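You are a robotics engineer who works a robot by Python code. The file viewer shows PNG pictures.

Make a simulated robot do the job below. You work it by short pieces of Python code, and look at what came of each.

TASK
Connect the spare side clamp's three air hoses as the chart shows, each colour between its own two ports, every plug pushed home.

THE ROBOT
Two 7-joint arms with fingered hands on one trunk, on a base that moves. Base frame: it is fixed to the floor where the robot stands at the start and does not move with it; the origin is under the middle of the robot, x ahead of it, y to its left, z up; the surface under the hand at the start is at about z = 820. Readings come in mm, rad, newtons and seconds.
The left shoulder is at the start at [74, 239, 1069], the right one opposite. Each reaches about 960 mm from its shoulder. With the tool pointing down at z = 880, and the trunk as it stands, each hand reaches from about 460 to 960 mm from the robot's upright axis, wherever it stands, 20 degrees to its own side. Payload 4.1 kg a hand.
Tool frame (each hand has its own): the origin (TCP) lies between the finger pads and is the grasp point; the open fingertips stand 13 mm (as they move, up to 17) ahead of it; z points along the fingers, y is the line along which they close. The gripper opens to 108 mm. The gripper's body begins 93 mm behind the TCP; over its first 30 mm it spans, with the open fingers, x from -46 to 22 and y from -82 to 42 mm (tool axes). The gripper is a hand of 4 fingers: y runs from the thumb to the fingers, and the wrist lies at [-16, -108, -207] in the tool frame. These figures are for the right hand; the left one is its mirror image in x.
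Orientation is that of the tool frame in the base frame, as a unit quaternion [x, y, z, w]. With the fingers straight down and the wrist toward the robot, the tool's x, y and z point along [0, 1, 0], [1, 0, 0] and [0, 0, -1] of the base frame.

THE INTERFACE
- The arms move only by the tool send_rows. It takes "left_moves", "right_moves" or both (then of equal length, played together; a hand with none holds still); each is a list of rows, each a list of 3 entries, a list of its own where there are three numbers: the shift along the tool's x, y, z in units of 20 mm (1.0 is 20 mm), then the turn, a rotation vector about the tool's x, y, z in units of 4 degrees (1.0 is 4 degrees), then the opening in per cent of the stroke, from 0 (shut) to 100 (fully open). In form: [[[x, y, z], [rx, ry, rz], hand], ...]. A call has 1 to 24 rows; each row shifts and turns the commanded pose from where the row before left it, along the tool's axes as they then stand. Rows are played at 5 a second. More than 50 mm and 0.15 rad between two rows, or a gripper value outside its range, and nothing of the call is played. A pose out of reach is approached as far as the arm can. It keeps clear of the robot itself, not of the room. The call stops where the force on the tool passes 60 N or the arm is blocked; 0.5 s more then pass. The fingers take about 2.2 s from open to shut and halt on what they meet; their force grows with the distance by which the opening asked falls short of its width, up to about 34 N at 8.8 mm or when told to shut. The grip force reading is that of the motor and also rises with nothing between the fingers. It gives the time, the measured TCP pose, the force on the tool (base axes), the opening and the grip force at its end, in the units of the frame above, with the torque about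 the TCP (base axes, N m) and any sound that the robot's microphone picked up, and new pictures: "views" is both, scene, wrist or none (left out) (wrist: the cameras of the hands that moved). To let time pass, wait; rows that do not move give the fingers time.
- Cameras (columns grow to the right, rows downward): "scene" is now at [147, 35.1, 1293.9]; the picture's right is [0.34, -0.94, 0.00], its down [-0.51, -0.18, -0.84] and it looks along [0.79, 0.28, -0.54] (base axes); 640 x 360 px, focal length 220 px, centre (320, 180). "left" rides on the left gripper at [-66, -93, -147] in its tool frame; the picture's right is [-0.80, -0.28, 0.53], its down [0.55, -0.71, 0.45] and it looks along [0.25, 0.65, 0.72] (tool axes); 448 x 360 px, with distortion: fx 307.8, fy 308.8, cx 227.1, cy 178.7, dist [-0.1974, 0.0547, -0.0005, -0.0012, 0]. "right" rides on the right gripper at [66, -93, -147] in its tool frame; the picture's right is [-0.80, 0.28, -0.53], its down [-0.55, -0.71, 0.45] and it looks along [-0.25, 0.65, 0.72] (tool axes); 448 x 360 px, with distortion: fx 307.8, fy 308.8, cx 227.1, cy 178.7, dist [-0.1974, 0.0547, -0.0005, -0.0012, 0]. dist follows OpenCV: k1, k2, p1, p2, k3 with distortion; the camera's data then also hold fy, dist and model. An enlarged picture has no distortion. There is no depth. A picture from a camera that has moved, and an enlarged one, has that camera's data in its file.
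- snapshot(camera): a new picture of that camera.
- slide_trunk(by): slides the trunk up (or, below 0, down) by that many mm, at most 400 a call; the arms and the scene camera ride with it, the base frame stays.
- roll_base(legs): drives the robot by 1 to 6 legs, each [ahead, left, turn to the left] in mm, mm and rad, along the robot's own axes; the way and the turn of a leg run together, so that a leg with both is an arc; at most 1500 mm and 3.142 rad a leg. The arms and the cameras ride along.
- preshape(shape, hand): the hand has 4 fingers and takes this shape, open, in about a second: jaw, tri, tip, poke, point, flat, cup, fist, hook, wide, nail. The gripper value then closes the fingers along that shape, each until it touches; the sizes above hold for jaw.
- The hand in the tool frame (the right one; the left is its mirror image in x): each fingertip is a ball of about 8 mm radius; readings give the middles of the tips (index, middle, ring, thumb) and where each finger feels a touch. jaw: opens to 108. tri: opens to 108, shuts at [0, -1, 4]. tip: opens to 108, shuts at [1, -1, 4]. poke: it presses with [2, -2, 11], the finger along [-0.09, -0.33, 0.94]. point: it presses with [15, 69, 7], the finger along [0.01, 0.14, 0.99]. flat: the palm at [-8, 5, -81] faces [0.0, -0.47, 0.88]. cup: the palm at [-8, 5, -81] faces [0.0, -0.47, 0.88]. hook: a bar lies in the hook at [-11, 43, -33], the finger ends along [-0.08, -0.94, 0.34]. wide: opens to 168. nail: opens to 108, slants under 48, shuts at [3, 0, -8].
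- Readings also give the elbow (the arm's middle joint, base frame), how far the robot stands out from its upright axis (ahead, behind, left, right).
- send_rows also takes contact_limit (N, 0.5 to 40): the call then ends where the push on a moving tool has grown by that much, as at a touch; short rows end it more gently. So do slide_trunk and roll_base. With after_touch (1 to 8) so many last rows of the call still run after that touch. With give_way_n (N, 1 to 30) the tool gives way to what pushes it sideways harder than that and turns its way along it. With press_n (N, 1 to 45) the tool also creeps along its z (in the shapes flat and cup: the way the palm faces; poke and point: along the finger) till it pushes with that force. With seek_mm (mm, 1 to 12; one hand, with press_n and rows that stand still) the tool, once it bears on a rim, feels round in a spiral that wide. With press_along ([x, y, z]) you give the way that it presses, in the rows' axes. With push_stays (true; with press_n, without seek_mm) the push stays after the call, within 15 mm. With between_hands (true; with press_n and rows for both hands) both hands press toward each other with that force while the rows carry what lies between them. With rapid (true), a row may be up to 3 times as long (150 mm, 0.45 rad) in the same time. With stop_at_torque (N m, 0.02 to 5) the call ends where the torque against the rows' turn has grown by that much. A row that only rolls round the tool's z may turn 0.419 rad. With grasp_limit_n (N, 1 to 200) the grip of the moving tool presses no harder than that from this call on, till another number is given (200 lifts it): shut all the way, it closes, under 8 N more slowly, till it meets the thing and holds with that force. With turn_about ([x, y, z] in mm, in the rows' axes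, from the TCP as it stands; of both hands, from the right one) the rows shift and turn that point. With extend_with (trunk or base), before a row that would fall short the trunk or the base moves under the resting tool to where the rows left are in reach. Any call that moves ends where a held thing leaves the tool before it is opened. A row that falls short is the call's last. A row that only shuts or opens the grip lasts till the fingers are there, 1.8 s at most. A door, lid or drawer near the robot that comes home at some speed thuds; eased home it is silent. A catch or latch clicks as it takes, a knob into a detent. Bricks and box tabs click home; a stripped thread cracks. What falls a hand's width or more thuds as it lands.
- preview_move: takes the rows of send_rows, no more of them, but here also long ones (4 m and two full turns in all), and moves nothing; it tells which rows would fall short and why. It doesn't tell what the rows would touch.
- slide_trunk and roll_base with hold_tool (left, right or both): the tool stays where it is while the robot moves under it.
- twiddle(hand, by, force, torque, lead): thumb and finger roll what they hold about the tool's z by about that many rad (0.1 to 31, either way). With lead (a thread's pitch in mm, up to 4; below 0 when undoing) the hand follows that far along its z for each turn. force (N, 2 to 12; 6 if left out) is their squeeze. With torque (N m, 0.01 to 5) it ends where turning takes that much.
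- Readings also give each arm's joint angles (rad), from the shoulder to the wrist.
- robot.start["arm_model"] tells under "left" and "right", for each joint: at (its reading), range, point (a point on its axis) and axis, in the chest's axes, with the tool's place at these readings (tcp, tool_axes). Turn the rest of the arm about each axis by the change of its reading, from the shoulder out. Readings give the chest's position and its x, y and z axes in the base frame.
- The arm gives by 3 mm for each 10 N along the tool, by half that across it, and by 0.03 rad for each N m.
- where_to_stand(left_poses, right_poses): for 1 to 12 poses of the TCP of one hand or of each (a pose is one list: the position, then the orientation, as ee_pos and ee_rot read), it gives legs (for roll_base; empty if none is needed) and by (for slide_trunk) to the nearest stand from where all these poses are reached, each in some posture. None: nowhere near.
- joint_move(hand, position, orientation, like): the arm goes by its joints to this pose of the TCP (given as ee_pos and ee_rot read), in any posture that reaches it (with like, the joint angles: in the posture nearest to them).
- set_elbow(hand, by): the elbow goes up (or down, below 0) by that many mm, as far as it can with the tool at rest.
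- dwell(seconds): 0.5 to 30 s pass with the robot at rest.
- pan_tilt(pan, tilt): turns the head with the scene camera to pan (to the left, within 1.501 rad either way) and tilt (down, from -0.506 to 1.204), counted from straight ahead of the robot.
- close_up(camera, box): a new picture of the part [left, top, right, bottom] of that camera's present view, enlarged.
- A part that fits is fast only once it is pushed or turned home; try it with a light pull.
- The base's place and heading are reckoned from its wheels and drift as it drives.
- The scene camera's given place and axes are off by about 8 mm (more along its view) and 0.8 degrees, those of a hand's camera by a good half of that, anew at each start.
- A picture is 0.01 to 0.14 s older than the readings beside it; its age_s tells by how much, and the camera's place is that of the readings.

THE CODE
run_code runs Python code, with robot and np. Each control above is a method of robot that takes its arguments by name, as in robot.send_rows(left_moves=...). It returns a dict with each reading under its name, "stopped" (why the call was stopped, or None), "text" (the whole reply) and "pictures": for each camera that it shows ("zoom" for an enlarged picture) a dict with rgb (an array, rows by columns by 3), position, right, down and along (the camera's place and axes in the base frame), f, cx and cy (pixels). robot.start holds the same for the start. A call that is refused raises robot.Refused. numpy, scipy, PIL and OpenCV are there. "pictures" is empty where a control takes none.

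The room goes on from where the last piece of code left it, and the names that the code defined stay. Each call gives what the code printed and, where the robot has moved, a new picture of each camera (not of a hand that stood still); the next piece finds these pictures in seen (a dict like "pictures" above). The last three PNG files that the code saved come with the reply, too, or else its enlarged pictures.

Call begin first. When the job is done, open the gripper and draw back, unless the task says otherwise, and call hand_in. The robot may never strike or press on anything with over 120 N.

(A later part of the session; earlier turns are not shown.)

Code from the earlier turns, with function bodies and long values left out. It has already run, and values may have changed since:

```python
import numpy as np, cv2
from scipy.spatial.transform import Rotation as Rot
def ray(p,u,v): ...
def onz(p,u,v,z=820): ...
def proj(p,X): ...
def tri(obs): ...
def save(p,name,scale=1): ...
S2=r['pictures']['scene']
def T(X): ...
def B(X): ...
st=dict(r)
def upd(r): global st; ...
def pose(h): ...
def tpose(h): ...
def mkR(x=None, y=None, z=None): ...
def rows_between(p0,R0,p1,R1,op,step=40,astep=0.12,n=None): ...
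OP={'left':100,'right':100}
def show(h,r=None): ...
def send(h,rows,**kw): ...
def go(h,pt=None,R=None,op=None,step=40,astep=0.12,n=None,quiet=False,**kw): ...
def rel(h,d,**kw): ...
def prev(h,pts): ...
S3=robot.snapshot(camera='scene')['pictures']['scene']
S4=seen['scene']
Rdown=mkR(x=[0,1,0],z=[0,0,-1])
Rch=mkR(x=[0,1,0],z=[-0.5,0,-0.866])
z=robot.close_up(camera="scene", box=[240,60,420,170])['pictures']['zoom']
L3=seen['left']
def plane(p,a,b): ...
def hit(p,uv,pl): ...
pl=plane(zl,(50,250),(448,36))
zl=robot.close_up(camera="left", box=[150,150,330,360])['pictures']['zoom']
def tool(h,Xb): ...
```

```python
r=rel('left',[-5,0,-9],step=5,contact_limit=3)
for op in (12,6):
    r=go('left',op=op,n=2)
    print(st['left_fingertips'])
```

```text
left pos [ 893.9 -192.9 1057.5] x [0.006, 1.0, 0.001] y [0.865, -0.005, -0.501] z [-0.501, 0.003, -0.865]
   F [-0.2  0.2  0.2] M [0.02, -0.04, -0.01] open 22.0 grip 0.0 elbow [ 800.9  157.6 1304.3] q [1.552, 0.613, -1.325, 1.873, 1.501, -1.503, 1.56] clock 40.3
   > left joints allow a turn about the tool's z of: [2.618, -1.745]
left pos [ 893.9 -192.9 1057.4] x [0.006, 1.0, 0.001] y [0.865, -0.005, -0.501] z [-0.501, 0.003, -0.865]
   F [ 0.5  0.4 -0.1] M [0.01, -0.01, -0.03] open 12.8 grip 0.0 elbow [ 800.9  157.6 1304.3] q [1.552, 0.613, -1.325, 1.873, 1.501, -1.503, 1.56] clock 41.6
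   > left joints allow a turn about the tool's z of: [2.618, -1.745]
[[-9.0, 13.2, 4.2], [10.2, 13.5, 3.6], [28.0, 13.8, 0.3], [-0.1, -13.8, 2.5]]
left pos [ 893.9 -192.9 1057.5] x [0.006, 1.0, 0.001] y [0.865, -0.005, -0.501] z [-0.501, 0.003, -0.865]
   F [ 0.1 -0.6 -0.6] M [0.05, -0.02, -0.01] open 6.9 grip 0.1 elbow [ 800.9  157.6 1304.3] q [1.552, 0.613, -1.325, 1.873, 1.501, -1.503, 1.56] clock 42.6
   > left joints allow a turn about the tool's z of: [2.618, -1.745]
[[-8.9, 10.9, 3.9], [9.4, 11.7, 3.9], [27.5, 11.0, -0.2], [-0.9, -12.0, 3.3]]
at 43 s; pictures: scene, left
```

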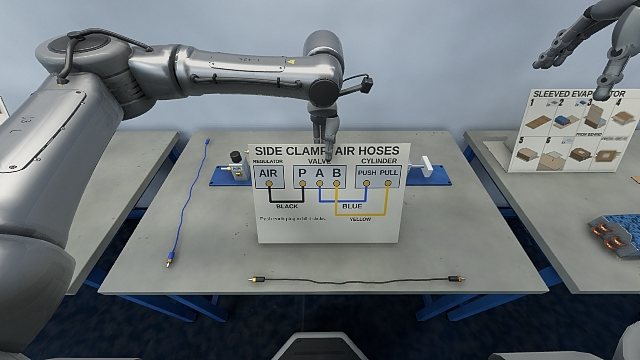

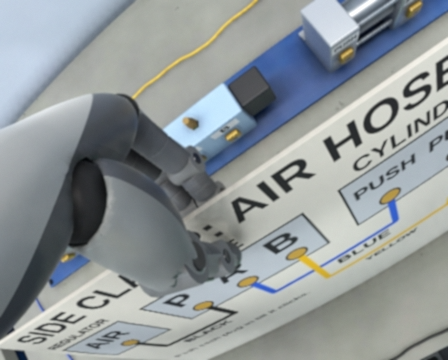

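```python
r=go('left',op=0,n=3)
print(r['text'])
r=rel('left',[-2,0,10],step=2.5,contact_limit=10)
r=upd(robot.dwell(seconds=0.6));show('left',r)
```

```text
left pos [ 894.7 -193.8 1056.7] x [0.009, 1.0, -0.002] y [0.868, -0.009, -0.497] z [-0.497, 0.002, -0.868]
   F [-1.9 -0.1  0.8] M [-0.11, -0.08, -0.03] open 0.1 grip 33.9 elbow [ 797.4  151.4 1305.6] q [1.55, 0.614, -1.325, 1.874, 1.499, -1.499, 1.56] clock 43.9
   > left_touch: [[-9.9, 0.8, 3.9], [11.1, 0.6, 4.1], [28.9, 0.0, 1.0], [-0.8, -2.2, 3.6]]
   > left joints allow a turn about the tool's z of: [2.618, -1.745]
clock: 43.9
left_ee_pos: [900.9, 162.7, 1056.7]
left_ee_rot: [0.541, 0.801, -0.214, -0.143]
left_ft_force: [-1.7, -0.8, 0.8]
left_mean force: [0.08, 0.22, -0.09]
left_moment: [-0.07, -0.12, -0.03]
left_opening: 0.1
left_grasp_force: 33.9
left_shape: jaw
left_fingertips: [[-9.0, 6.7, 4.2], [11.4, 5.6, 4.3], [28.1, 6.0, 1.5], [-0.9, -7.3, 3.5]]
left_touch: [[-9.9, 0.8, 3.9], [11.1, 0.6, 4.1], [28.9, 0.0, 1.0], [-0.8, -2.2, 3.6]]
left_joint angles: [1.55, 0.614, -1.325, 1.874, 1.499, -1.499, 1.56]
left_elbow: [679.1, 444.6, 1305.6]
right_ee_pos: [1017.0, -231.2, 1280.6]
right_ee_rot: [0.554, 0.832, -0.002, -0.001]
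right_ft_force: [0.6, -0.1, 0.2]
right_mean force: [-0.09, 0.09, -0.26]
right_moment: [0.02, 0.03, 0.0]
right_opening: 108.0
right_grasp_force: 0.1
right_shape: jaw
right_fingertips: [[9.3, 60.6, 5.0], [-10.7, 62.4, 4.2], [-27.9, 62.6, 0.4], [-6.9, -60.5, 2.3]]
right_joint angles: [1.133, 1.873, -0.726, 1.813, -1.393, 1.265, -2.775]
right_elbow: [713.4, -531.4, 1397.9]
left joints allow a turn about the tool's z of: [2.618, -1.745]
trunk travel left (down, up): [-764.0, 176.0]
robot x, y, heading: [373.4, -29.0, 0.399]
stands out: [646.0, 289.0, 374.0, 676.0]
chest position: [378.9, -25.7, 1256.8]
chest axes: [[0.9223, 0.3864, -0.0038], [-0.3864, 0.9223, 0.0019], [0.0043, -0.0002, 1.0]]
head pan, tilt: [-0.002, 0.848]
left pos [ 893.2 -192.9 1067.9] x [0.005, 1.0, -0.004] y [0.864, -0.006, -0.504] z [-0.504, -0.001, -0.864]
   F [ 0.1  0.9 -2.1] M [-0.03, -0.07, 0.01] open 0.1 grip 34.2 elbow [ 798.2  154.  1308.5] q [1.562, 0.62, -1.309, 1.874, 1.524, -1.513, 1.559] clock 45.4
   > left_touch: [[-8.3, 1.7, 3.8], [11.0, 1.0, 3.6], [26.7, -1.8, -0.4], [-0.3, -1.7, 1.8]]
   > left joints allow a turn about the tool's z of: [2.618, -1.745]
left pos [ 893.2 -193.  1067.9] x [0.005, 1.0, -0.002] y [0.864, -0.005, -0.504] z [-0.504, 0.001, -0.864]
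   F [-0.6  0.1 -2.3] M [-0.04, -0.07, 0.02] open 0.1 grip 34.4 elbow [ 798.2  154.  1308.5] q [1.564, 0.62, -1.311, 1.874, 1.524, -1.513, 1.559] clock 46.0
   > left_touch: [[-10.0, 2.2, 4.8], [11.0, 0.4, 4.6], [26.9, -1.0, 0.9], [-1.5, -1.2, 1.6]]
at 46 s; pictures: scene, left
```

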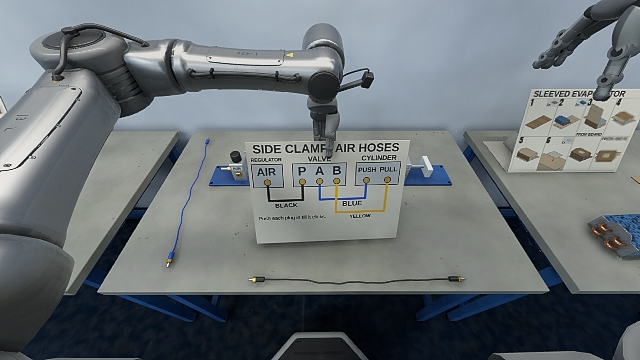

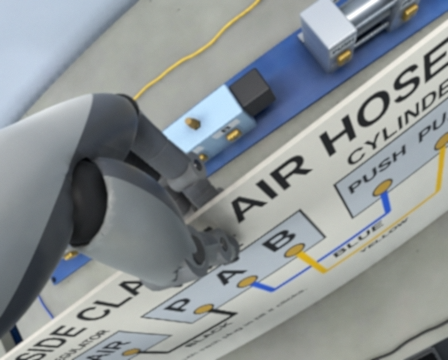

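```python
CH0=np.array([893.9,-192.9,1057.5]); S_chart0=S4
r=go('left',[875,-193,1110],Rch,step=8,contact_limit=8)
r=go('left',[870,-193,1200],Rch,step=12)
```

```text
left pos [ 874.1 -192.3 1109.5] x [-0.005, 1.0, -0.001] y [0.866, 0.004, -0.5] z [-0.5, -0.003, -0.866]
   F [-0.3  1.  -3.1] M [-0.03, -0.07, 0.02] open 0.1 grip 33.9 elbow [ 795.4  158.  1335.5] q [1.616, 0.651, -1.257, 1.93, 1.597, -1.564, 1.607] clock 48.5
   > left_touch: [[-9.0, 1.8, 5.2], [9.3, 0.1, 3.8], [27.1, -2.1, 0.0], [-0.5, -1.7, 2.5]]
   > left joints allow a turn about the tool's z of: [2.618, -1.745]
left pos [ 868.7 -195.8 1198.9] x [0.007, 1.0, -0.002] y [0.866, -0.007, -0.5] z [-0.5, 0.002, -0.866]
   F [-0.7 -0.4 -2.2] M [-0.03, -0.07, 0.02] open 0.1 grip 34.0 elbow [ 786.1  152.7 1391.6] q [1.749, 0.672, -1.173, 1.868, 1.752, -1.651, 1.571] clock 50.6
   > left_touch: [[-9.0, 1.5, 5.3], [9.0, 0.3, 3.6], [26.5, -1.9, 0.1], [-1.5, -1.5, 1.7]]
   > left joints allow a turn about the tool's z of: [2.618, -1.571]
at 51 s; pictures: scene, left
```

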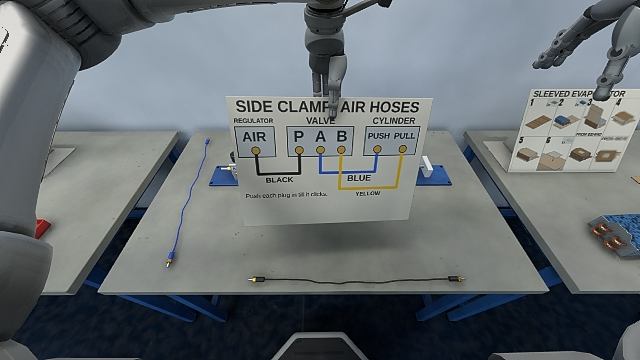

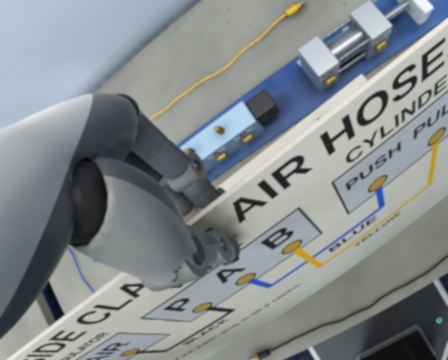

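```python
r=go('left',[870,170,1200],Rch,step=20)
r=upd(robot.roll_base(legs=[[0,450,-0.005]]))
show('left',r);print(st['robot x, y, heading'],T([*st['robot x, y, heading'][:2],0]))
r=upd(robot.pan_tilt(pan=0.35,tilt=0.8))
```

```text
left pos [ 871.8  173.4 1201.2] x [-0.004, 1.0, 0.007] y [0.868, 0.007, -0.496] z [-0.496, 0.004, -0.868]
   F [ 0.1 -0.5 -2.4] M [-0.01, -0.12, -0.03] open 0.1 grip 34.5 elbow [ 606.3  392.2 1370.5] q [1.456, 1.447, -1.058, 2.025, 1.794, -1.648, 0.929] clock 55.6
   > left_touch: [[-8.8, 1.8, 4.0], [10.0, -0.3, 4.1], [27.2, -2.3, -0.5], [-0.5, -2.4, 2.1]]
   > left joints allow a turn about the tool's z of: [1.92, -2.269]
left pos [ 874.3  626.9 1200.7] x [0.009, 1.0, 0.005] y [0.867, -0.005, -0.498] z [-0.498, 0.009, -0.867]
   F [-0.1  0.1 -2.3] M [-0.03, -0.11, -0.02] open 0.1 grip 33.5 elbow [ 611.3  852.1 1370.6] q [1.456, 1.447, -1.058, 2.026, 1.796, -1.648, 0.93] clock 59.0
   > left_touch: [[-8.7, 1.8, 5.1], [9.9, 0.2, 4.7], [26.4, -1.7, -0.9], [-1.2, -2.0, 2.2]]
[195.0, 399.0, 0.384] [332.6 294.2   0. ]
at 60 s; pictures: scene, right, left
```

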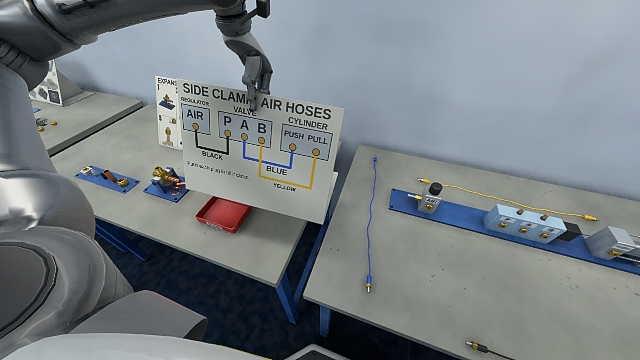

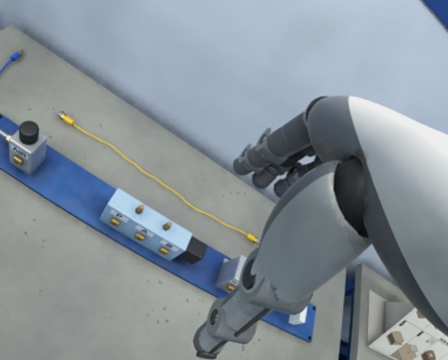

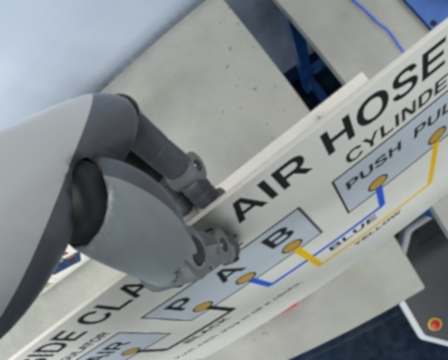

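```python
S6=seen['scene']
X,e=tri([(S4,50,221),(S3,80,189),(S2,110,212)]);print('tray BR',T(X),e)
X,e=tri([(S4,37,181),(S3,64,157),(S2,91,180)]);print('chart bottom R',T(X),e)
X,e=tri([(S4,76,146),(S3,103,128),(S2,120,153)]);print('foot R',T(X),e)
print('Lt FR',T(onz(S6,277,281,822)),'my FL',T(onz(S6,303,295,822)))
r=go('left',[960,620,1200],Rch,step=15,contact_limit=5)
r=go('left',[1020,615,1130],Rch,step=15,contact_limit=5)
```

```text
tray BR [834.2 697.  842.4] [1.  0.5 0.8]
chart bottom R [1024.6  923.3  819.5] [1.3 0.6 1.2]
foot R [1161.9  824.1  871.8] [ 5.4 11.3  7.2]
Lt FR [643.4 514.  822. ] my FL [634.4 431.2 822. ]
left pos [ 957.9  619.6 1201.8] x [0.003, 1.0, 0.006] y [0.868, 0.0, -0.497] z [-0.497, 0.007, -0.868]
   F [-0.3  0.2 -3.3] M [-0.0, -0.06, 0.0] open 0.1 grip 33.7 elbow [ 676.2  807.6 1357.2] q [1.484, 1.248, -1.087, 1.719, 1.702, -1.689, 0.817] clock 64.2
   > left_touch: [[-9.3, 2.5, 4.9], [8.9, -0.5, 4.3], [28.0, -1.7, 1.3], [-0.4, -1.7, 2.0]]
   > left joints allow a turn about the tool's z of: [1.571, -1.92]
left pos [1020.3  613.6 1128.4] x [0.003, 1.0, -0.003] y [0.864, -0.004, -0.503] z [-0.503, -0.001, -0.864]
   F [ 0.8  1.  -2.7] M [-0.0, -0.11, 0.03] open 0.1 grip 33.8 elbow [ 719.8  773.9 1321.9] q [1.419, 1.094, -1.155, 1.508, 1.597, -1.58, 0.721] clock 68.5
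   > left_touch: [[-9.4, 2.3, 5.3], [9.9, 0.6, 3.7], [26.8, -2.6, 0.2], [-1.1, -1.8, 1.6]]
   > left joints allow a turn about the tool's z of: [1.396, -1.745]
at 68 s; pictures: scene, left
```

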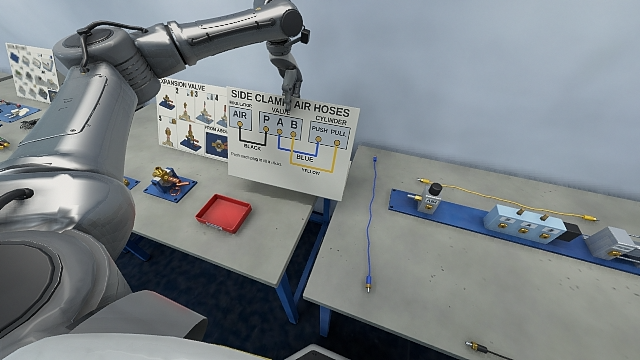

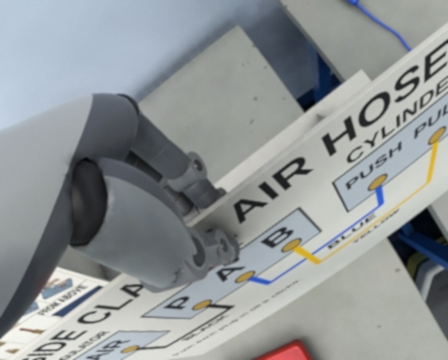

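```python
r=go('left',[1020,635,1085],Rch,step=10,contact_limit=4)
r=go('left',[1020,635,1050],Rch,step=3,contact_limit=3.5)
r=upd(robot.dwell(seconds=0.6));show('left',r)
```

```text
left pos [1021.5  635.  1083.5] x [-0.006, 1.0, -0.005] y [0.865, 0.003, -0.502] z [-0.502, -0.007, -0.865]
   F [ 0.2  0.1 -2.9] M [0.01, -0.1, -0.03] open 0.1 grip 34.5 elbow [ 709.   789.5 1298.4] q [1.34, 1.107, -1.164, 1.506, 1.555, -1.513, 0.693] clock 70.9
   > left_touch: [[-8.8, 1.9, 4.6], [9.7, 0.0, 3.9], [27.0, -2.3, 0.3], [-0.4, -2.4, 2.4]]
   > left joints allow a turn about the tool's z of: [1.396, -1.92]
left pos [1020.6  635.8 1065.6] x [-0.006, 1.0, -0.006] y [0.864, 0.002, -0.504] z [-0.504, -0.008, -0.864]
   F [ 0.5 -0.2 -2.4] M [-0.11, -0.06, -0.01] open 0.1 grip 33.6 elbow [ 708.5  788.4 1293.6] q [1.309, 1.105, -1.166, 1.515, 1.538, -1.485, 0.696] clock 73.2
   STOPPED stopped in row 9 (left hand): the force on the tool changed by as much as was asked; the commanded pose now lies on the row's line, as far along as the tool got
   > left_touch: [[-9.3, 0.4, 4.1], [9.4, -0.7, 3.8], [28.0, -1.3, -0.1], [-1.2, -1.9, 2.4]]
   > left joints allow a turn about the tool's z of: [1.396, -1.92]
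   > stopped in row 9 (left hand): the force on the tool changed by as much as was asked; the commanded pose now lies on the row's line, as far along as the tool got
left pos [1020.6  635.9 1066.1] x [-0.007, 1.0, 0.002] y [0.866, 0.007, -0.5] z [-0.5, -0.001, -0.866]
   F [-0.5  0.4 -2.5] M [-0.08, -0.05, -0.06] open 0.1 grip 34.0 elbow [ 708.2  787.5 1292.3] q [1.311, 1.107, -1.169, 1.524, 1.529, -1.485, 0.703] clock 73.8
   > left_touch: [[-9.2, 1.1, 3.6], [9.1, 0.1, 4.2], [27.5, -1.5, -0.1], [-1.0, -1.3, 1.8]]
at 74 s; pictures: scene, left
```

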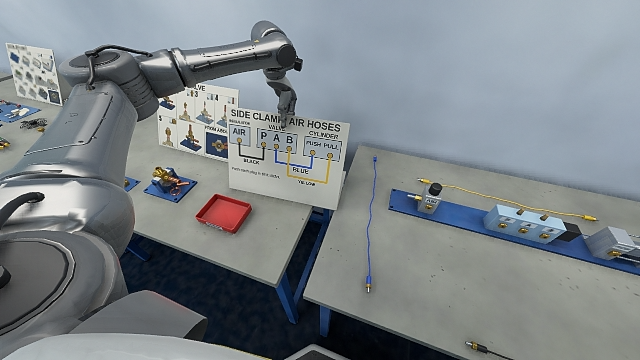

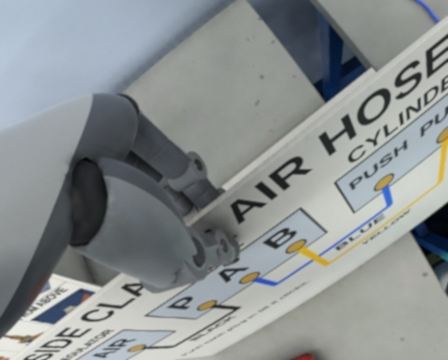

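```python
r=go('left',[1020.6,636,1058],Rch,step=2,contact_limit=9)
r=upd(robot.dwell(seconds=0.6));show('left',r)
z=robot.close_up(camera="scene", box=[200,100,400,230])['pictures']['zoom']
```

```text
left pos [1020.4  634.8 1057.9] x [0.0, 1.0, 0.0] y [0.866, 0.0, -0.5] z [-0.5, 0.0, -0.866]
   F [ 0.5 -0.6 -0.8] M [-0.08, -0.01, 0.01] open 0.1 grip 33.0 elbow [ 711.5  789.8 1288. ] q [1.299, 1.101, -1.171, 1.524, 1.522, -1.475, 0.698] clock 75.3
   > left_touch: [[-9.1, 1.6, 3.6], [8.8, -0.2, 4.2], [26.8, -0.8, -0.1], [-1.4, -1.9, 2.1]]
   > left joints allow a turn about the tool's z of: [1.396, -1.92]
left pos [1020.4  634.8 1057.8] x [0.002, 1.0, -0.0] y [0.866, -0.002, -0.5] z [-0.5, 0.001, -0.866]
   F [ 1.1  0.5 -0.3] M [-0.11, -0.02, 0.0] open 0.1 grip 34.4 elbow [ 711.5  789.8 1288. ] q [1.299, 1.101, -1.171, 1.524, 1.522, -1.475, 0.698] clock 75.9
   > left_touch: [[-9.4, 1.4, 4.3], [9.4, -0.2, 4.3], [27.1, -1.1, -0.6], [-1.3, -2.1, 1.9]]
at 76 s; pictures: scene, left, 073_zoom.png
```

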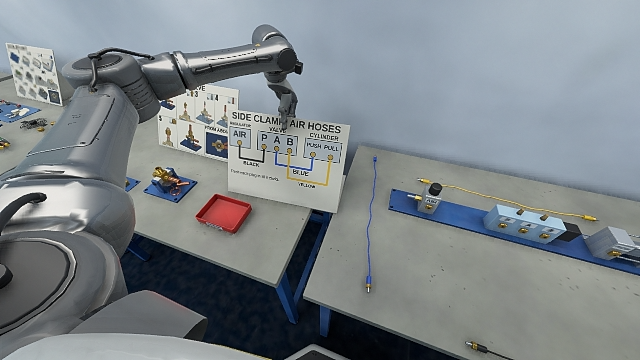

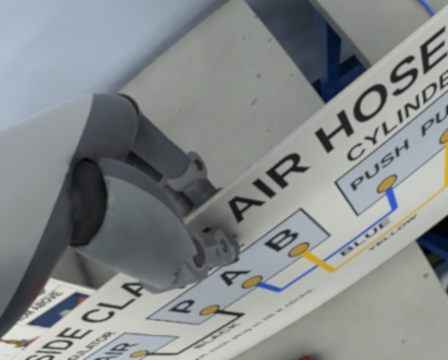

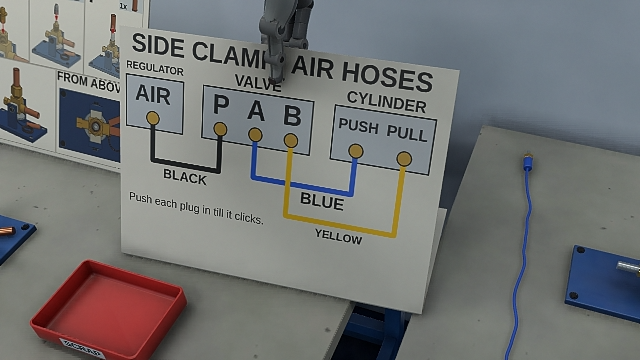

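```python
r=go('left',op=15,n=2,quiet=True)
r=go('left',op=60,n=2,quiet=True)
CH1=tpose('left')[0]
r=go('left',CH1+np.array([0.5,0,0.866])*90,Rch,step=15)
r=go('left',[900,450,1220],Rdown,step=30)
```

```text
left pos [1064.8  634.9 1136. ] x [0.004, 1.0, 0.003] y [0.865, -0.002, -0.502] z [-0.502, 0.004, -0.865]
   F [ 0.3 -1.   0.7] M [0.02, -0.01, -0.02] open 63.1 grip 0.0 elbow [ 741.   743.7 1319.6] q [1.445, 0.988, -1.141, 1.237, 1.557, -1.609, 0.555] clock 81.1
   > left joints allow a turn about the tool's z of: [0.873, -1.571]
left pos [ 900.9  449.3 1219.3] x [-0.001, 1.0, -0.009] y [1.0, 0.001, 0.001] z [0.001, -0.009, -1.0]
   F [-0.5 -0.3  0.5] M [-0.01, 0.03, -0.01] open 63.1 grip 0.1 elbow [ 696.2  792.8 1362.7] q [1.513, 1.187, -1.054, 2.363, 1.258, -1.587, 1.515] clock 84.1
   > left joints allow a turn about the tool's z of: [4.189, -2.443]
at 84 s; pictures: scene, left
```

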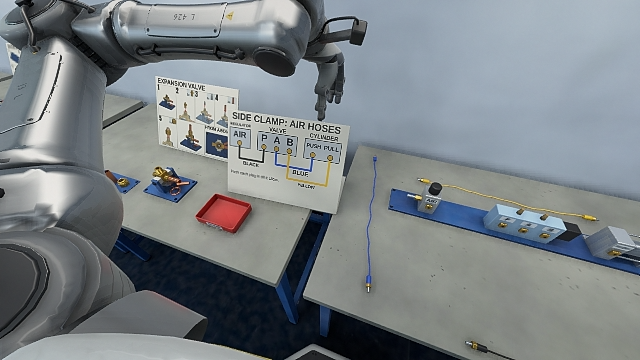

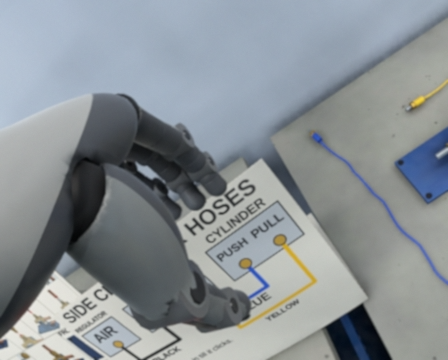

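```python
r=go('left',[850,560,1250],Rdown,step=30,quiet=True)
r=upd(robot.roll_base(legs=[[0,-460,0.0]]))
print(st['robot x, y, heading'],T([*st['robot x, y, heading'][:2],0]))
r=upd(robot.pan_tilt(pan=0.0,tilt=0.8))
S7=r['pictures']['scene']
for n,X in dict(AIR=[1010,125,865],A=[1005,-163,865],PUSH=[1005,-435,865],blk=[663,10,828]).items(): print(n,proj(S7,B(X)))
def zoom(cam,Xt,w,p=None):
    p=robot.snapshot(camera=cam)['pictures'][cam] if p is None else p
    u,v=proj(p,B(Xt));H,W=p['rgb'].shape[:2];h=w*H/W
    l=min(max(u-w/2,0),W-w);t=min(max(v-h/2,0),H-h)
    return robot.close_up(camera=cam,box=[int(round(l)),int(round(t)),int(round(l+w)),int(round(t+h))])['pictures']['zoom']
zA=zoom('scene',[1005,-163,865],100,S7)
zC=zoom('scene',[1005,-435,865],100,S7)
zP=zoom('scene',[663,10,828],64,S7)
```

```text
[370.8, -25.4, 0.378] [ 333.  -165.1    0. ]
AIR [238.6 189. ]
A [317.5 189.4]
PUSH [392.  188.9]
blk [253.3 294.7]
at 90 s; pictures: scene, right, left, 083_zoom.png, 084_zoom.png, 085_zoom.png
```

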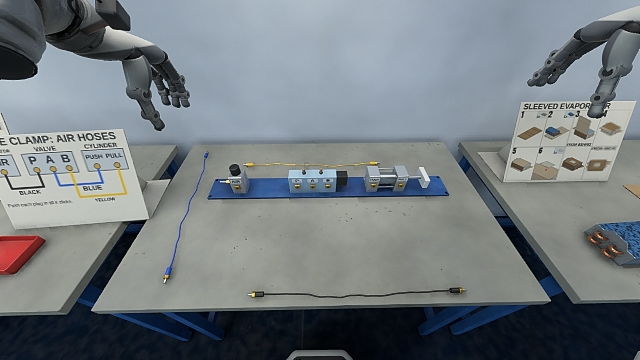

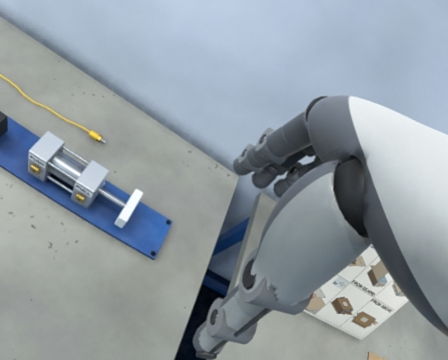

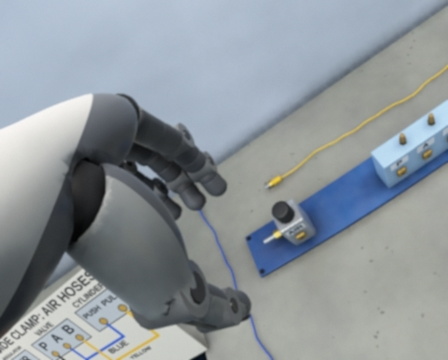

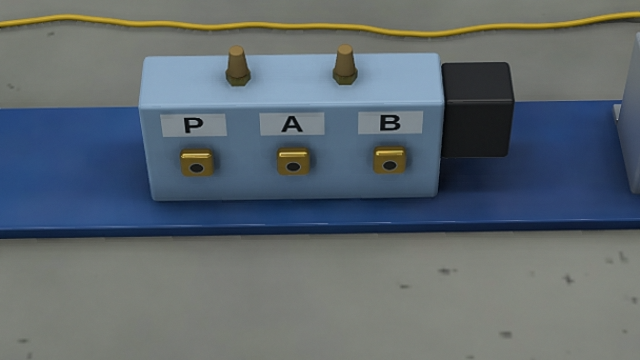

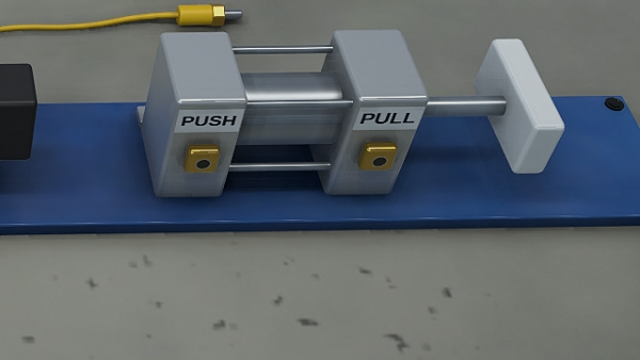

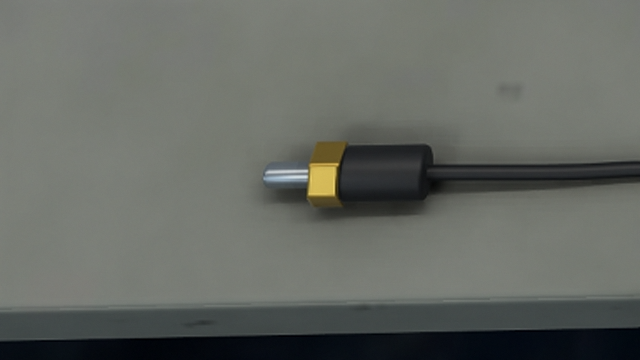

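```python
for n,a in dict(tip=(263,177),hexf=(309,176),hexb=(342,174),slb=(432,172),top=(385,145),bot=(385,201)).items(): print(n,T(onz(zP,*a,829)))
go('right',[800,-330,1120],Rdown,quiet=True)
ims=[]
for sh in ('tri','tip','nail'):
    r=upd(robot.preshape(shape=sh,hand='right'));print(sh,r['right_fingertips'])
    r=go('right',op=30,n=2,quiet=True);print('  30',r['right_opening'],r['right_fingertips'])
    r=go('right',op=12,n=2,quiet=True);print('  12',r['right_opening'],r['right_fingertips'])
    z=zoom('scene',tpose('right')[0]+[0,0,40],200);ims.append(z['rgb'][:,140:500])
    ims.append(robot.snapshot(camera='right')['pictures']['right']['rgb'][:,44:404])
save(np.vstack([np.hstack(ims[0::2]),np.hstack(ims[1::2])]),'a.png')
```

```text
tip [662.9  25.7 829. ]
hexf [663.   13.5 829. ]
hexb [663.4   4.7 829. ]
slb [663.6 -19.2 829. ]
top [670.5  -5.4 829. ]
bot [656.6  -8.  829. ]
tri [[10.3, 60.6, 3.9], [-10.7, 62.4, 4.2], [-26.6, -8.5, -54.2], [-6.9, -60.5, 2.3]]
  30 33.7 [[8.7, 23.6, 4.1], [-10.2, 24.1, 4.3], [-27.1, -8.5, -58.8], [-1.5, -25.2, 3.5]]
  12 11.1 [[8.9, 13.8, 4.0], [-10.6, 13.9, 4.1], [-27.7, -8.0, -59.7], [-0.2, -14.8, 2.8]]
tip [[0.3, 60.3, 2.4], [-10.4, -4.5, -46.2], [-27.7, -8.0, -59.7], [-7.2, -60.8, 2.2]]
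  30 33.6 [[0.4, 24.2, 4.1], [-10.2, -3.9, -50.2], [-26.8, -7.2, -59.8], [-0.4, -23.6, 3.7]]
  12 12.3 [[1.1, 12.3, 3.7], [-8.7, -4.3, -51.3], [-27.0, -8.2, -59.8], [-0.4, -14.2, 2.3]]
nail [[0.1, 60.0, 4.3], [-8.7, -4.3, -51.3], [-27.0, -8.2, -59.8], [-7.0, -59.8, 1.8]]
  30 32.4 [[1.5, 24.3, -7.6], [-8.7, -4.3, -51.3], [-26.6, -8.3, -59.2], [-0.2, -23.5, -9.0]]
  12 12.6 [[3.0, 13.7, -8.7], [-8.7, -4.3, -51.3], [-27.3, -7.8, -60.4], [1.2, -14.3, -9.2]]
at 108 s; pictures: scene, right, a.png
```

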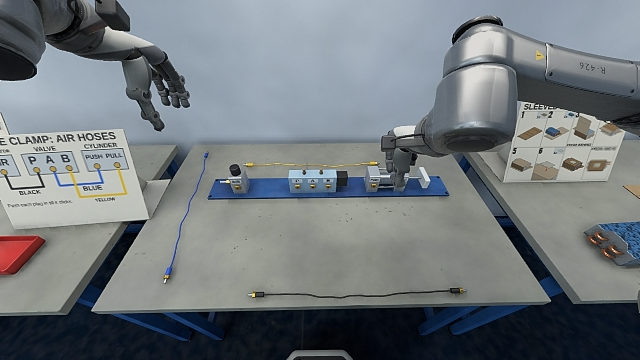

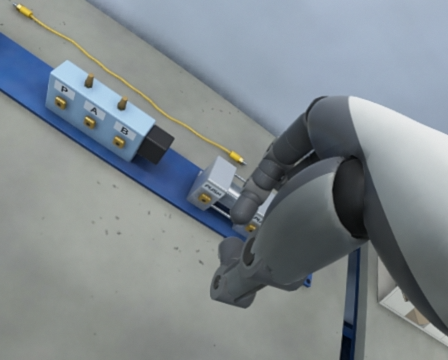

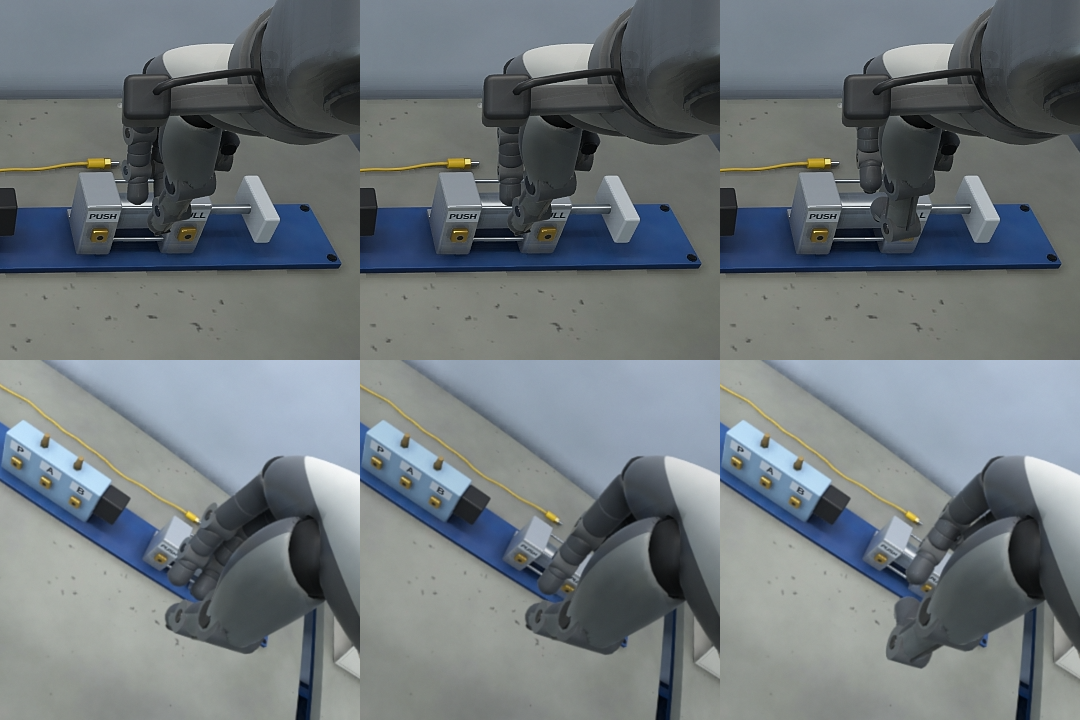

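```python
r=upd(robot.preshape(shape='tri',hand='right'));OP['right']=100
r=upd(robot.preshape(shape='tri',hand='left'));OP['left']=100
def snap(cam):
    p=robot.snapshot(camera=cam)['pictures'][cam]
    if cam!='scene': p['pose']=pose(cam)
    return p
def camtool(h):
    p=snap(h);P,R=pose(h)
    return R.inv().apply(p['position']-P), R.inv().as_matrix()@np.column_stack([p['right'],p['down'],p['along']])
CT={h:camtool(h) for h in ('left','right')}
for h in CT: print(h,CT[h][0],np.round(CT[h][1],3).tolist())
def look_pt(h,Xt,R,dist,uv):
    d=np.array([(uv[0]-227)/308,(uv[1]-179)/308,1]);d/=np.linalg.norm(d)
    return T(B(Xt)-R.apply(CT[h][0]+CT[h][1]@d*dist))
def Ryaw(h,yaw,pitch=0,roll=0):
    # default pose turned about table z by yaw (deg); then pitch about tool x, roll about tool y
    return Rot.from_rotvec([0,0,np.radians(yaw)])*Rdown*Rot.from_euler('xy',[pitch,roll],degrees=True)
PORT={'AIR':np.array([1011,125,865.]),'P':np.array([1003,-108,865.]),'A':np.array([1003,-163,865.]),'B':np.array([1003,-218,865.]),'PUSH':np.array([1002,-384,865.]),'PULL':np.array([1002,-486,865.])}
def find_hole(z,guess,rad=70,dbg=None):
    im=np.asarray(z['rgb']).astype(np.uint8);hsv=cv2.cvtColor(cv2.GaussianBlur(im,(3,3),0),cv2.COLOR_RGB2HSV)
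    m=((hsv[...,0]>12)&(hsv[...,0]<32)&(hsv[...,1]>120)&(hsv[...,2]>50)).astype(np.uint8)
    m=cv2.morphologyEx(m,cv2.MORPH_CLOSE,np.ones((3,3),np.uint8))
    cs,hi=cv2.findContours(m,cv2.RETR_CCOMP,cv2.CHAIN_APPROX_NONE);best=None
    for c,hh in zip(cs,hi[0] if hi is not None else []):
        if hh[3]<0 or cv2.contourArea(c)<25: continue
        mm=np.zeros_like(m);cv2.drawContours(mm,[c],-1,1,-1)
        dark=(mm>0)&(hsv[...,2]<np.percentile(hsv[...,2][mm>0],10)+30)&(hsv[...,1]<130)
        if dark.sum()<12 or np.median(hsv[...,2][dark])>90: continue
        ys,xs=np.nonzero(dark);ctr=np.array([xs.mean(),ys.mean()])
        d=np.linalg.norm(ctr-guess)
        if d<rad and (best is None or d<best[0]): best=(d,ctr)
    return None if best is None else best[1]
OBS=[];tiles=[]
def observe(cam,names,tag=None):
    p=snap(cam);H,W=p['rgb'].shape[:2]
    for n in names:
        u,v=proj(p,B(PORT[n]))
        if not(15<u<W-15 and 15<v<H-15) or (B(PORT[n])-p['position'])@p['along']<50: continue
        z=zoom(cam,PORT[n],W/6,p);g=proj(z,B(PORT[n]))
        if cam!='scene': z['pose']=pose(cam)
        c=find_hole(z,g,rad=90 if cam!='scene' else 50)
        im=np.ascontiguousarray(z['rgb']).astype(np.uint8).copy()
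        if c is not None:
            OBS.append((cam,n,z,c,tag));cv2.drawMarker(im,tuple(int(round(a)) for a in c),(255,0,0),cv2.MARKER_CROSS,8,1)
        cc=c if c is not None else g
        t=cv2.getRectSubPix(im,(130,130),tuple(map(float,cc)));cv2.putText(t,n+str(tag),(2,12),0,0.45,(255,255,255));tiles.append(t)
def sheet(name='a.png',k=8):
    global tiles
    t=tiles+[np.zeros_like(tiles[0])]*(-len(tiles)%k)
    save(np.vstack([np.hstack(t[i:i+k]) for i in range(0,len(t),k)]),name);tiles=[]
views=[(Ryaw('right',0),300,(130,170)),(Ryaw('right',-45,-10),260,(110,170)),(Ryaw('right',-70,-15,20),260,(110,170)),(Ryaw('right',20,-20),260,(140,150)),(Ryaw('right',-20,15,-15),300,(130,170)),(Ryaw('right',-30,-10,25),330,(150,120))]
for R,d,uv in views:
    print(look_pt('right',PORT['B'],R,d,uv))
prev('right',[(look_pt('right',PORT['B'],R,d,uv),R) for R,d,uv in views]);
```

```text
left [ -64.5  -93.4 -148.9] [[-0.799, 0.549, 0.246], [-0.282, -0.703, 0.652], [0.532, 0.451, 0.717]]
right [  64.9  -90.1 -147.7] [[-0.799, -0.548, -0.249], [0.282, -0.706, 0.65], [-0.532, 0.449, 0.718]]
[ 926.7 -288.2  966.9]
[ 903.4 -234.4  928.5]
[ 890.  -191.   891.6]
[ 948.3 -314.5  896.2]
[ 945.8 -236.8  997.4]
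[ 822.1 -233.2  892.1]
right hand would fall short: row 4, 5 (row 4: joint 3, 5 at its end (1 is at the shoulder); short by 29.0 mm and 0.332 rad; another posture of the arm reaches the last pose; with extend_with the robot looks for a place from which the rows are in reach)
right fingertips at the last pose, as now bent (base frame): [[909.0, 98.0, 901.0], [910.0, 81.0, 895.0], [826.0, 54.0, 933.0], [791.0, 107.0, 878.0]]
at 109 s; pictures: scene, right, left
```

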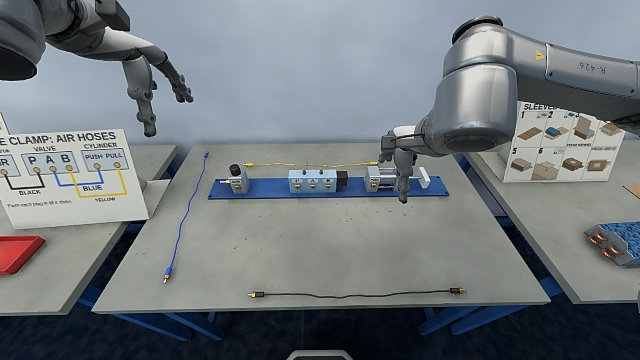

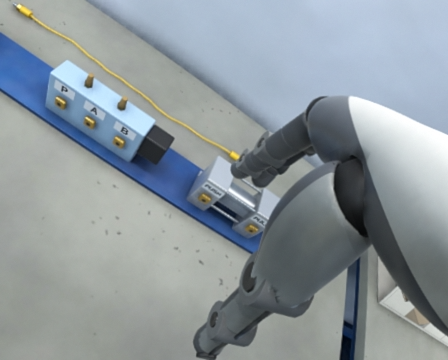

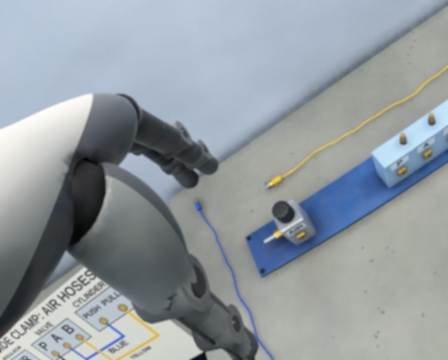

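```python
views=[(Ryaw('right',0),320,(130,170)),(Ryaw('right',-45,-10),290,(110,170)),(Ryaw('right',-70,-15,20),330,(110,170)),(Ryaw('right',-30,-10,25),390,(150,120)),(Ryaw('right',-20,15,-15),300,(130,170)),(Ryaw('right',-35,25,10),330,(90,260))]
pts=[(look_pt('right',PORT['B'],R,d,uv),R) for R,d,uv in views]
for p,R in pts: print(p)
OP['right']=25
r=prev('right',pts)
observe('scene',list(PORT),'s')
if 'every row' in r['text']:
    for i,(p,R) in enumerate(pts):
        r=go('right',p,R,step=30,quiet=True)
        print(camtool('right')[0])
        observe('right',list(PORT),i)
sheet()
```

```text
[ 915.6 -288.6  983.6]
[ 887.9 -221.7  950.8]
[ 853.1 -150.1  934.9]
[ 771.6 -224.9  923.4]
[ 945.8 -236.8  997.4]
[1008.  -319.1 1008.5]
every row is in reach
right fingertips at the last pose, as now bent (base frame): [[1107.0, 93.0, 983.0], [1107.0, 75.0, 979.0], [1064.0, 51.0, 1061.0], [997.0, 92.0, 1032.0]]
[  66.1  -90.7 -147.2]
[  65.8  -93.6 -148.7]
[  66.7  -93.4 -146.5]
[  67.2  -93.2 -145.8]
[  65.5  -93.3 -146.5]
[  65.4  -92.7 -147.9]
at 122 s; pictures: scene, right, a.png
```

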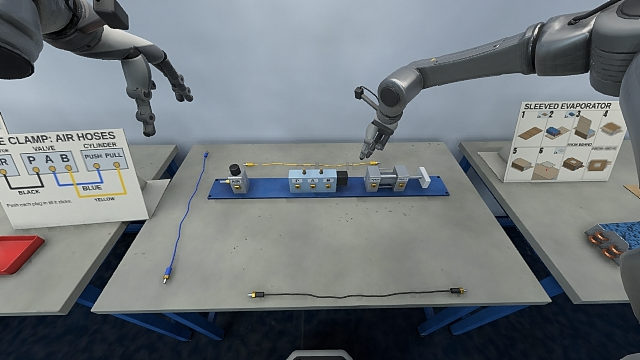

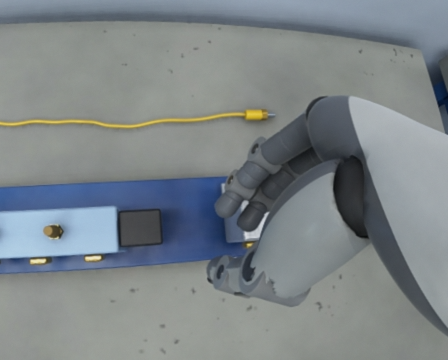

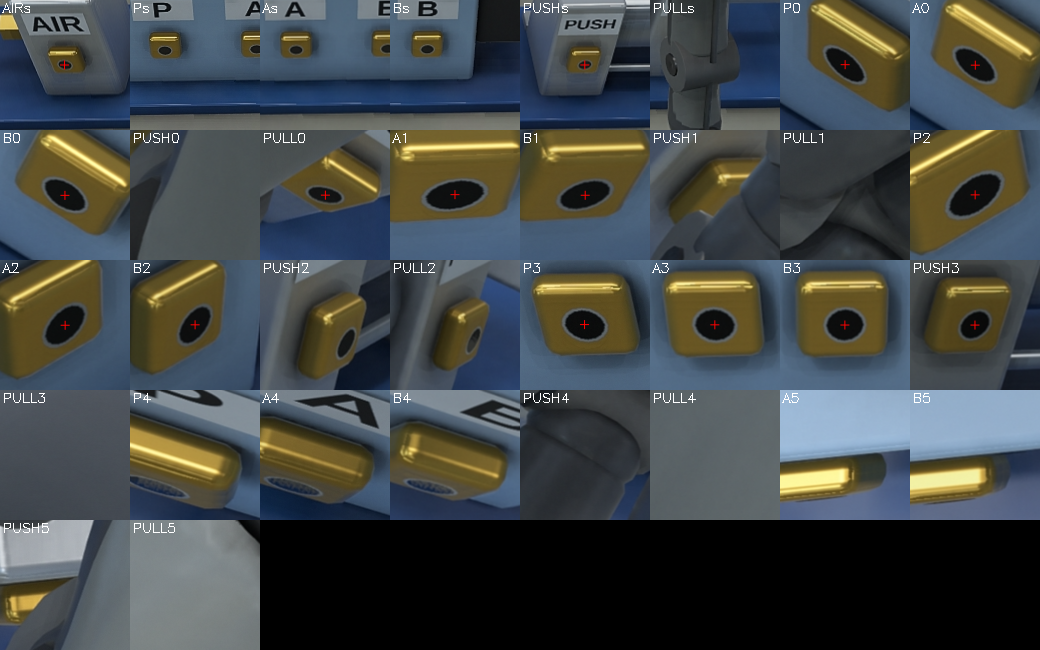

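```python
def find_hole(z,guess,rad=70,dbg=None):
    im=np.asarray(z['rgb']).astype(np.uint8);hsv=cv2.cvtColor(cv2.GaussianBlur(im,(3,3),0),cv2.COLOR_RGB2HSV)
    br=((hsv[...,0]>12)&(hsv[...,0]<32)&(hsv[...,1]>110)&(hsv[...,2]>45))
    dark=((hsv[...,2]<62)&~br).astype(np.uint8)
    n,lab,stt,cen=cv2.connectedComponentsWithStats(dark);best=None
    for i in range(1,n):
        a=stt[i,4]
        if a<20 or a>6000: continue
        d=np.linalg.norm(cen[i]-guess)
        if d>rad: continue
        m=(lab==i).astype(np.uint8);k=max(2,int(np.sqrt(a)*0.18))
        ring=cv2.dilate(m,cv2.getStructuringElement(cv2.MORPH_ELLIPSE,(4*k+1,4*k+1)))-cv2.dilate(m,cv2.getStructuringElement(cv2.MORPH_ELLIPSE,(2*k+1,2*k+1)))
        if br[ring>0].mean()<0.7: continue
        if best is None or d<best[0]: best=(d,cen[i])
    return None if best is None else best[1]
for n in PORT:
    ob=[(z,*c) for cam,nn,z,c,t in OBS if nn==n and cam=='right']
    if len(ob)>1:
        X,e=tri(ob);print(n,T(X),e);PORT[n]=T(X)
OBS=[]
def settle(s=0.5): return upd(robot.dwell(seconds=s))
observe('scene',list(PORT),'s')
views=[(Ryaw('right',-10,-5,10),340,(130,170),'PUSH'),(Ryaw('right',-30,-10,25),400,(150,120),'PUSH'),(Ryaw('right',0),330,(130,170),'B'),(Ryaw('right',-45,-10),300,(110,170),'B'),(Ryaw('right',-70,-15,20),330,(110,170),'B'),(Ryaw('right',-30,-10,25),400,(150,120),'A'),(Ryaw('right',5,-10,20),450,(200,90),'A')]
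pts=[(look_pt('right',PORT[n],R,d,uv),R) for R,d,uv,n in views]
for p,R in pts: print(p)
r=prev('right',[([880,-350,1020],Rdown)]+pts)
if 'every row' in r['text']:
    go('right',[880,-350,1020],Rdown,quiet=True)
    for i,(p,R) in enumerate(pts):
        r=go('right',p,R,step=30,quiet=True);settle()
        print(camtool('right')[0])
        observe('right',list(PORT),i)
sheet()
```

```text
P [ 997.5 -103.8  865.7] [3.7 3.1 0.6]
A [ 996.2 -158.9  867.3] [4.3 1.2 3.1 0.9]
B [ 995.6 -213.4  868.3] [4.6 1.5 3.3 1. ]
[ 877.8 -455.3  976.9]
[ 762.2 -389.6  928.7]
[ 902.6 -284.2  995.2]
[ 875.3 -212.9  961.5]
[ 845.7 -145.6  938.2]
[ 756.4 -164.5  930.9]
[ 719.3 -262.7  921.1]
right hand would fall short: row 3, 8 (row 3: joint 4, 5 at its end (1 is at the shoulder); short by 43.0 mm and 0.14 rad; the last pose is in reach with the trunk moved by 50.0 mm; with extend_with the robot looks for a place from which the rows are in reach)
right fingertips at the last pose, as now bent (base frame): [[781.0, 50.0, 923.0], [789.0, 35.0, 917.0], [770.0, -16.0, 965.0], [746.0, 24.0, 914.0]]
at 122 s; pictures: scene, a.png
```

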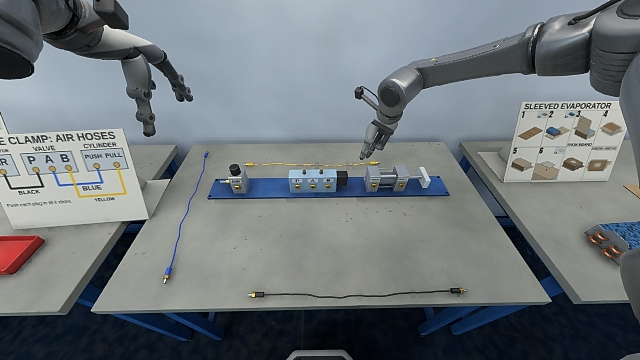

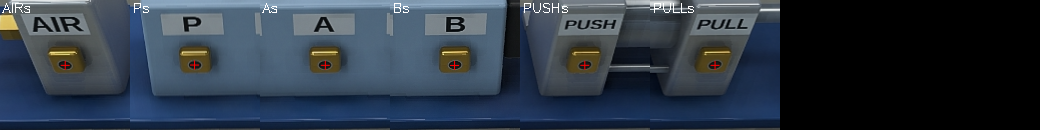

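```python
views=[(Ryaw('right',-10,-5,10),340,(130,170),'PUSH'),(Ryaw('right',-45,-5,15),340,(130,150),'PUSH'),(Ryaw('right',0),330,(130,170),'B'),(Ryaw('right',-45,-10),300,(110,170),'B'),(Ryaw('right',-70,-15,20),330,(110,170),'B'),(Ryaw('right',-30,-10,25),400,(150,120),'A'),(Ryaw('right',-5,0,15),400,(200,90),'A')]
pts=[(look_pt('right',PORT[n],R,d,uv),R) for R,d,uv,n in views]
for p,R in pts: print(p)
r=prev('right',[([880,-350,1020],Rdown)]+pts)
if 'every row' in r['text']:
    go('right',[880,-350,1020],Rdown,quiet=True)
    for i,(p,R) in enumerate(pts):
        r=go('right',p,R,step=30,quiet=True);settle()
        print(camtool('right')[0])
        observe('right',list(PORT),i)
    sheet()
```

```text
[ 877.8 -455.3  976.9]
[ 837.7 -374.2  954.3]
[ 902.6 -284.2  995.2]
[ 875.3 -212.9  961.5]
[ 845.7 -145.6  938.2]
[ 756.4 -164.5  930.9]
[ 762.7 -218.6  944.8]
every row is in reach
right fingertips at the last pose, as now bent (base frame): [[806.0, 105.0, 943.0], [811.0, 88.0, 938.0], [794.0, 47.0, 995.0], [768.0, 83.0, 941.0]]
[  66.   -90.8 -147.1]
[  67.   -92.2 -147. ]
[  65.5  -92.2 -144.4]
[  66.2  -93.  -147.5]
[  67.2  -92.9 -146.1]
[  66.6  -92.8 -149.5]
[  67.3  -91.4 -147.4]
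at 139 s; pictures: scene, right, a.png
```

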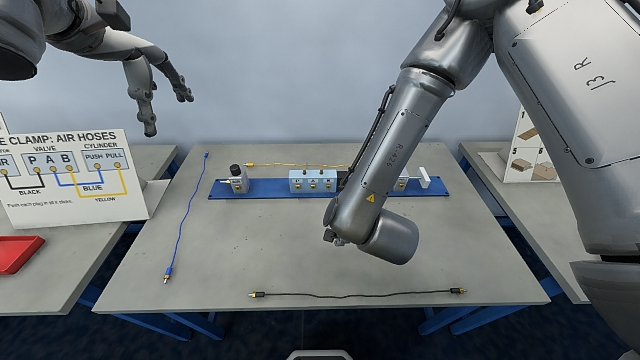

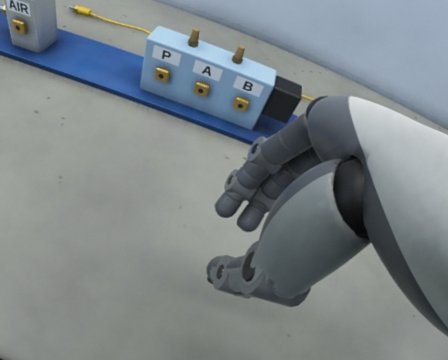

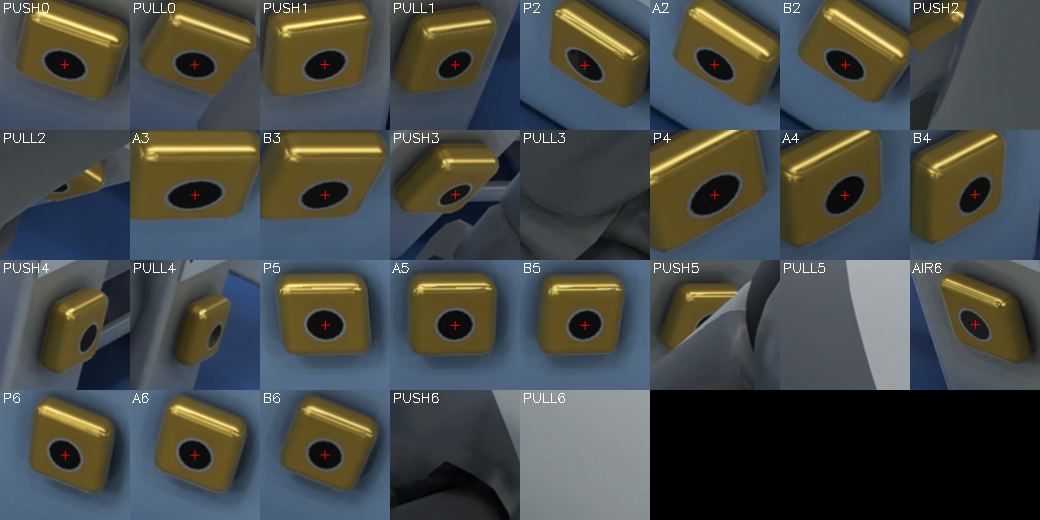

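```python
go('right',[850,-520,1100],Rdown,quiet=True)
def RyawL(yaw,pitch=0,roll=0): return Ryaw('left',-yaw,pitch,-roll)
views=[(RyawL(-10,-5,10),340,(318,170),'AIR'),(RyawL(-45,-5,15),340,(318,150),'AIR'),(RyawL(0),330,(318,170),'P'),(RyawL(-45,-10),300,(338,170),'P'),(RyawL(-70,-15,20),330,(338,170),'P'),(RyawL(-30,-10,25),400,(298,120),'A'),(RyawL(-5,0,15),400,(248,90),'A')]
pts=[(look_pt('left',PORT[n],R,d,uv),R) for R,d,uv,n in views]
for p,R in pts: print(p)
OP['left']=25
r=prev('left',[([850,180,1100],Rdown)]+pts)
if 'every row' in r['text']:
    go('left',[850,180,1100],Rdown,quiet=True)
    for i,(p,R) in enumerate(pts):
        r=go('left',p,R,step=30,quiet=True);settle()
        observe('left',list(PORT),i)
    sheet()
```

```text
[887.8 191.1 974.1]
[850.6 111.4 951.8]
[904.3 -37.6 989. ]
[ 880.5 -106.7  956. ]
[ 852.7 -172.9  934.1]
[ 760.  -159.2  928.7]
[ 763.4 -105.9  940.6]
left hand would fall short: row 6, 7 (row 6: joint 6, 7 at its end (1 is at the shoulder); short by 51.0 mm and 0.384 rad; another posture of the arm reaches the last pose; with extend_with the robot looks for a place from which the rows are in reach)
left fingertips at the last pose, as now bent (base frame): [[806.0, 214.0, 938.0], [799.0, 229.0, 934.0], [721.0, 227.0, 991.0], [691.0, 172.0, 936.0]]
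at 142 s; pictures: scene, right
```

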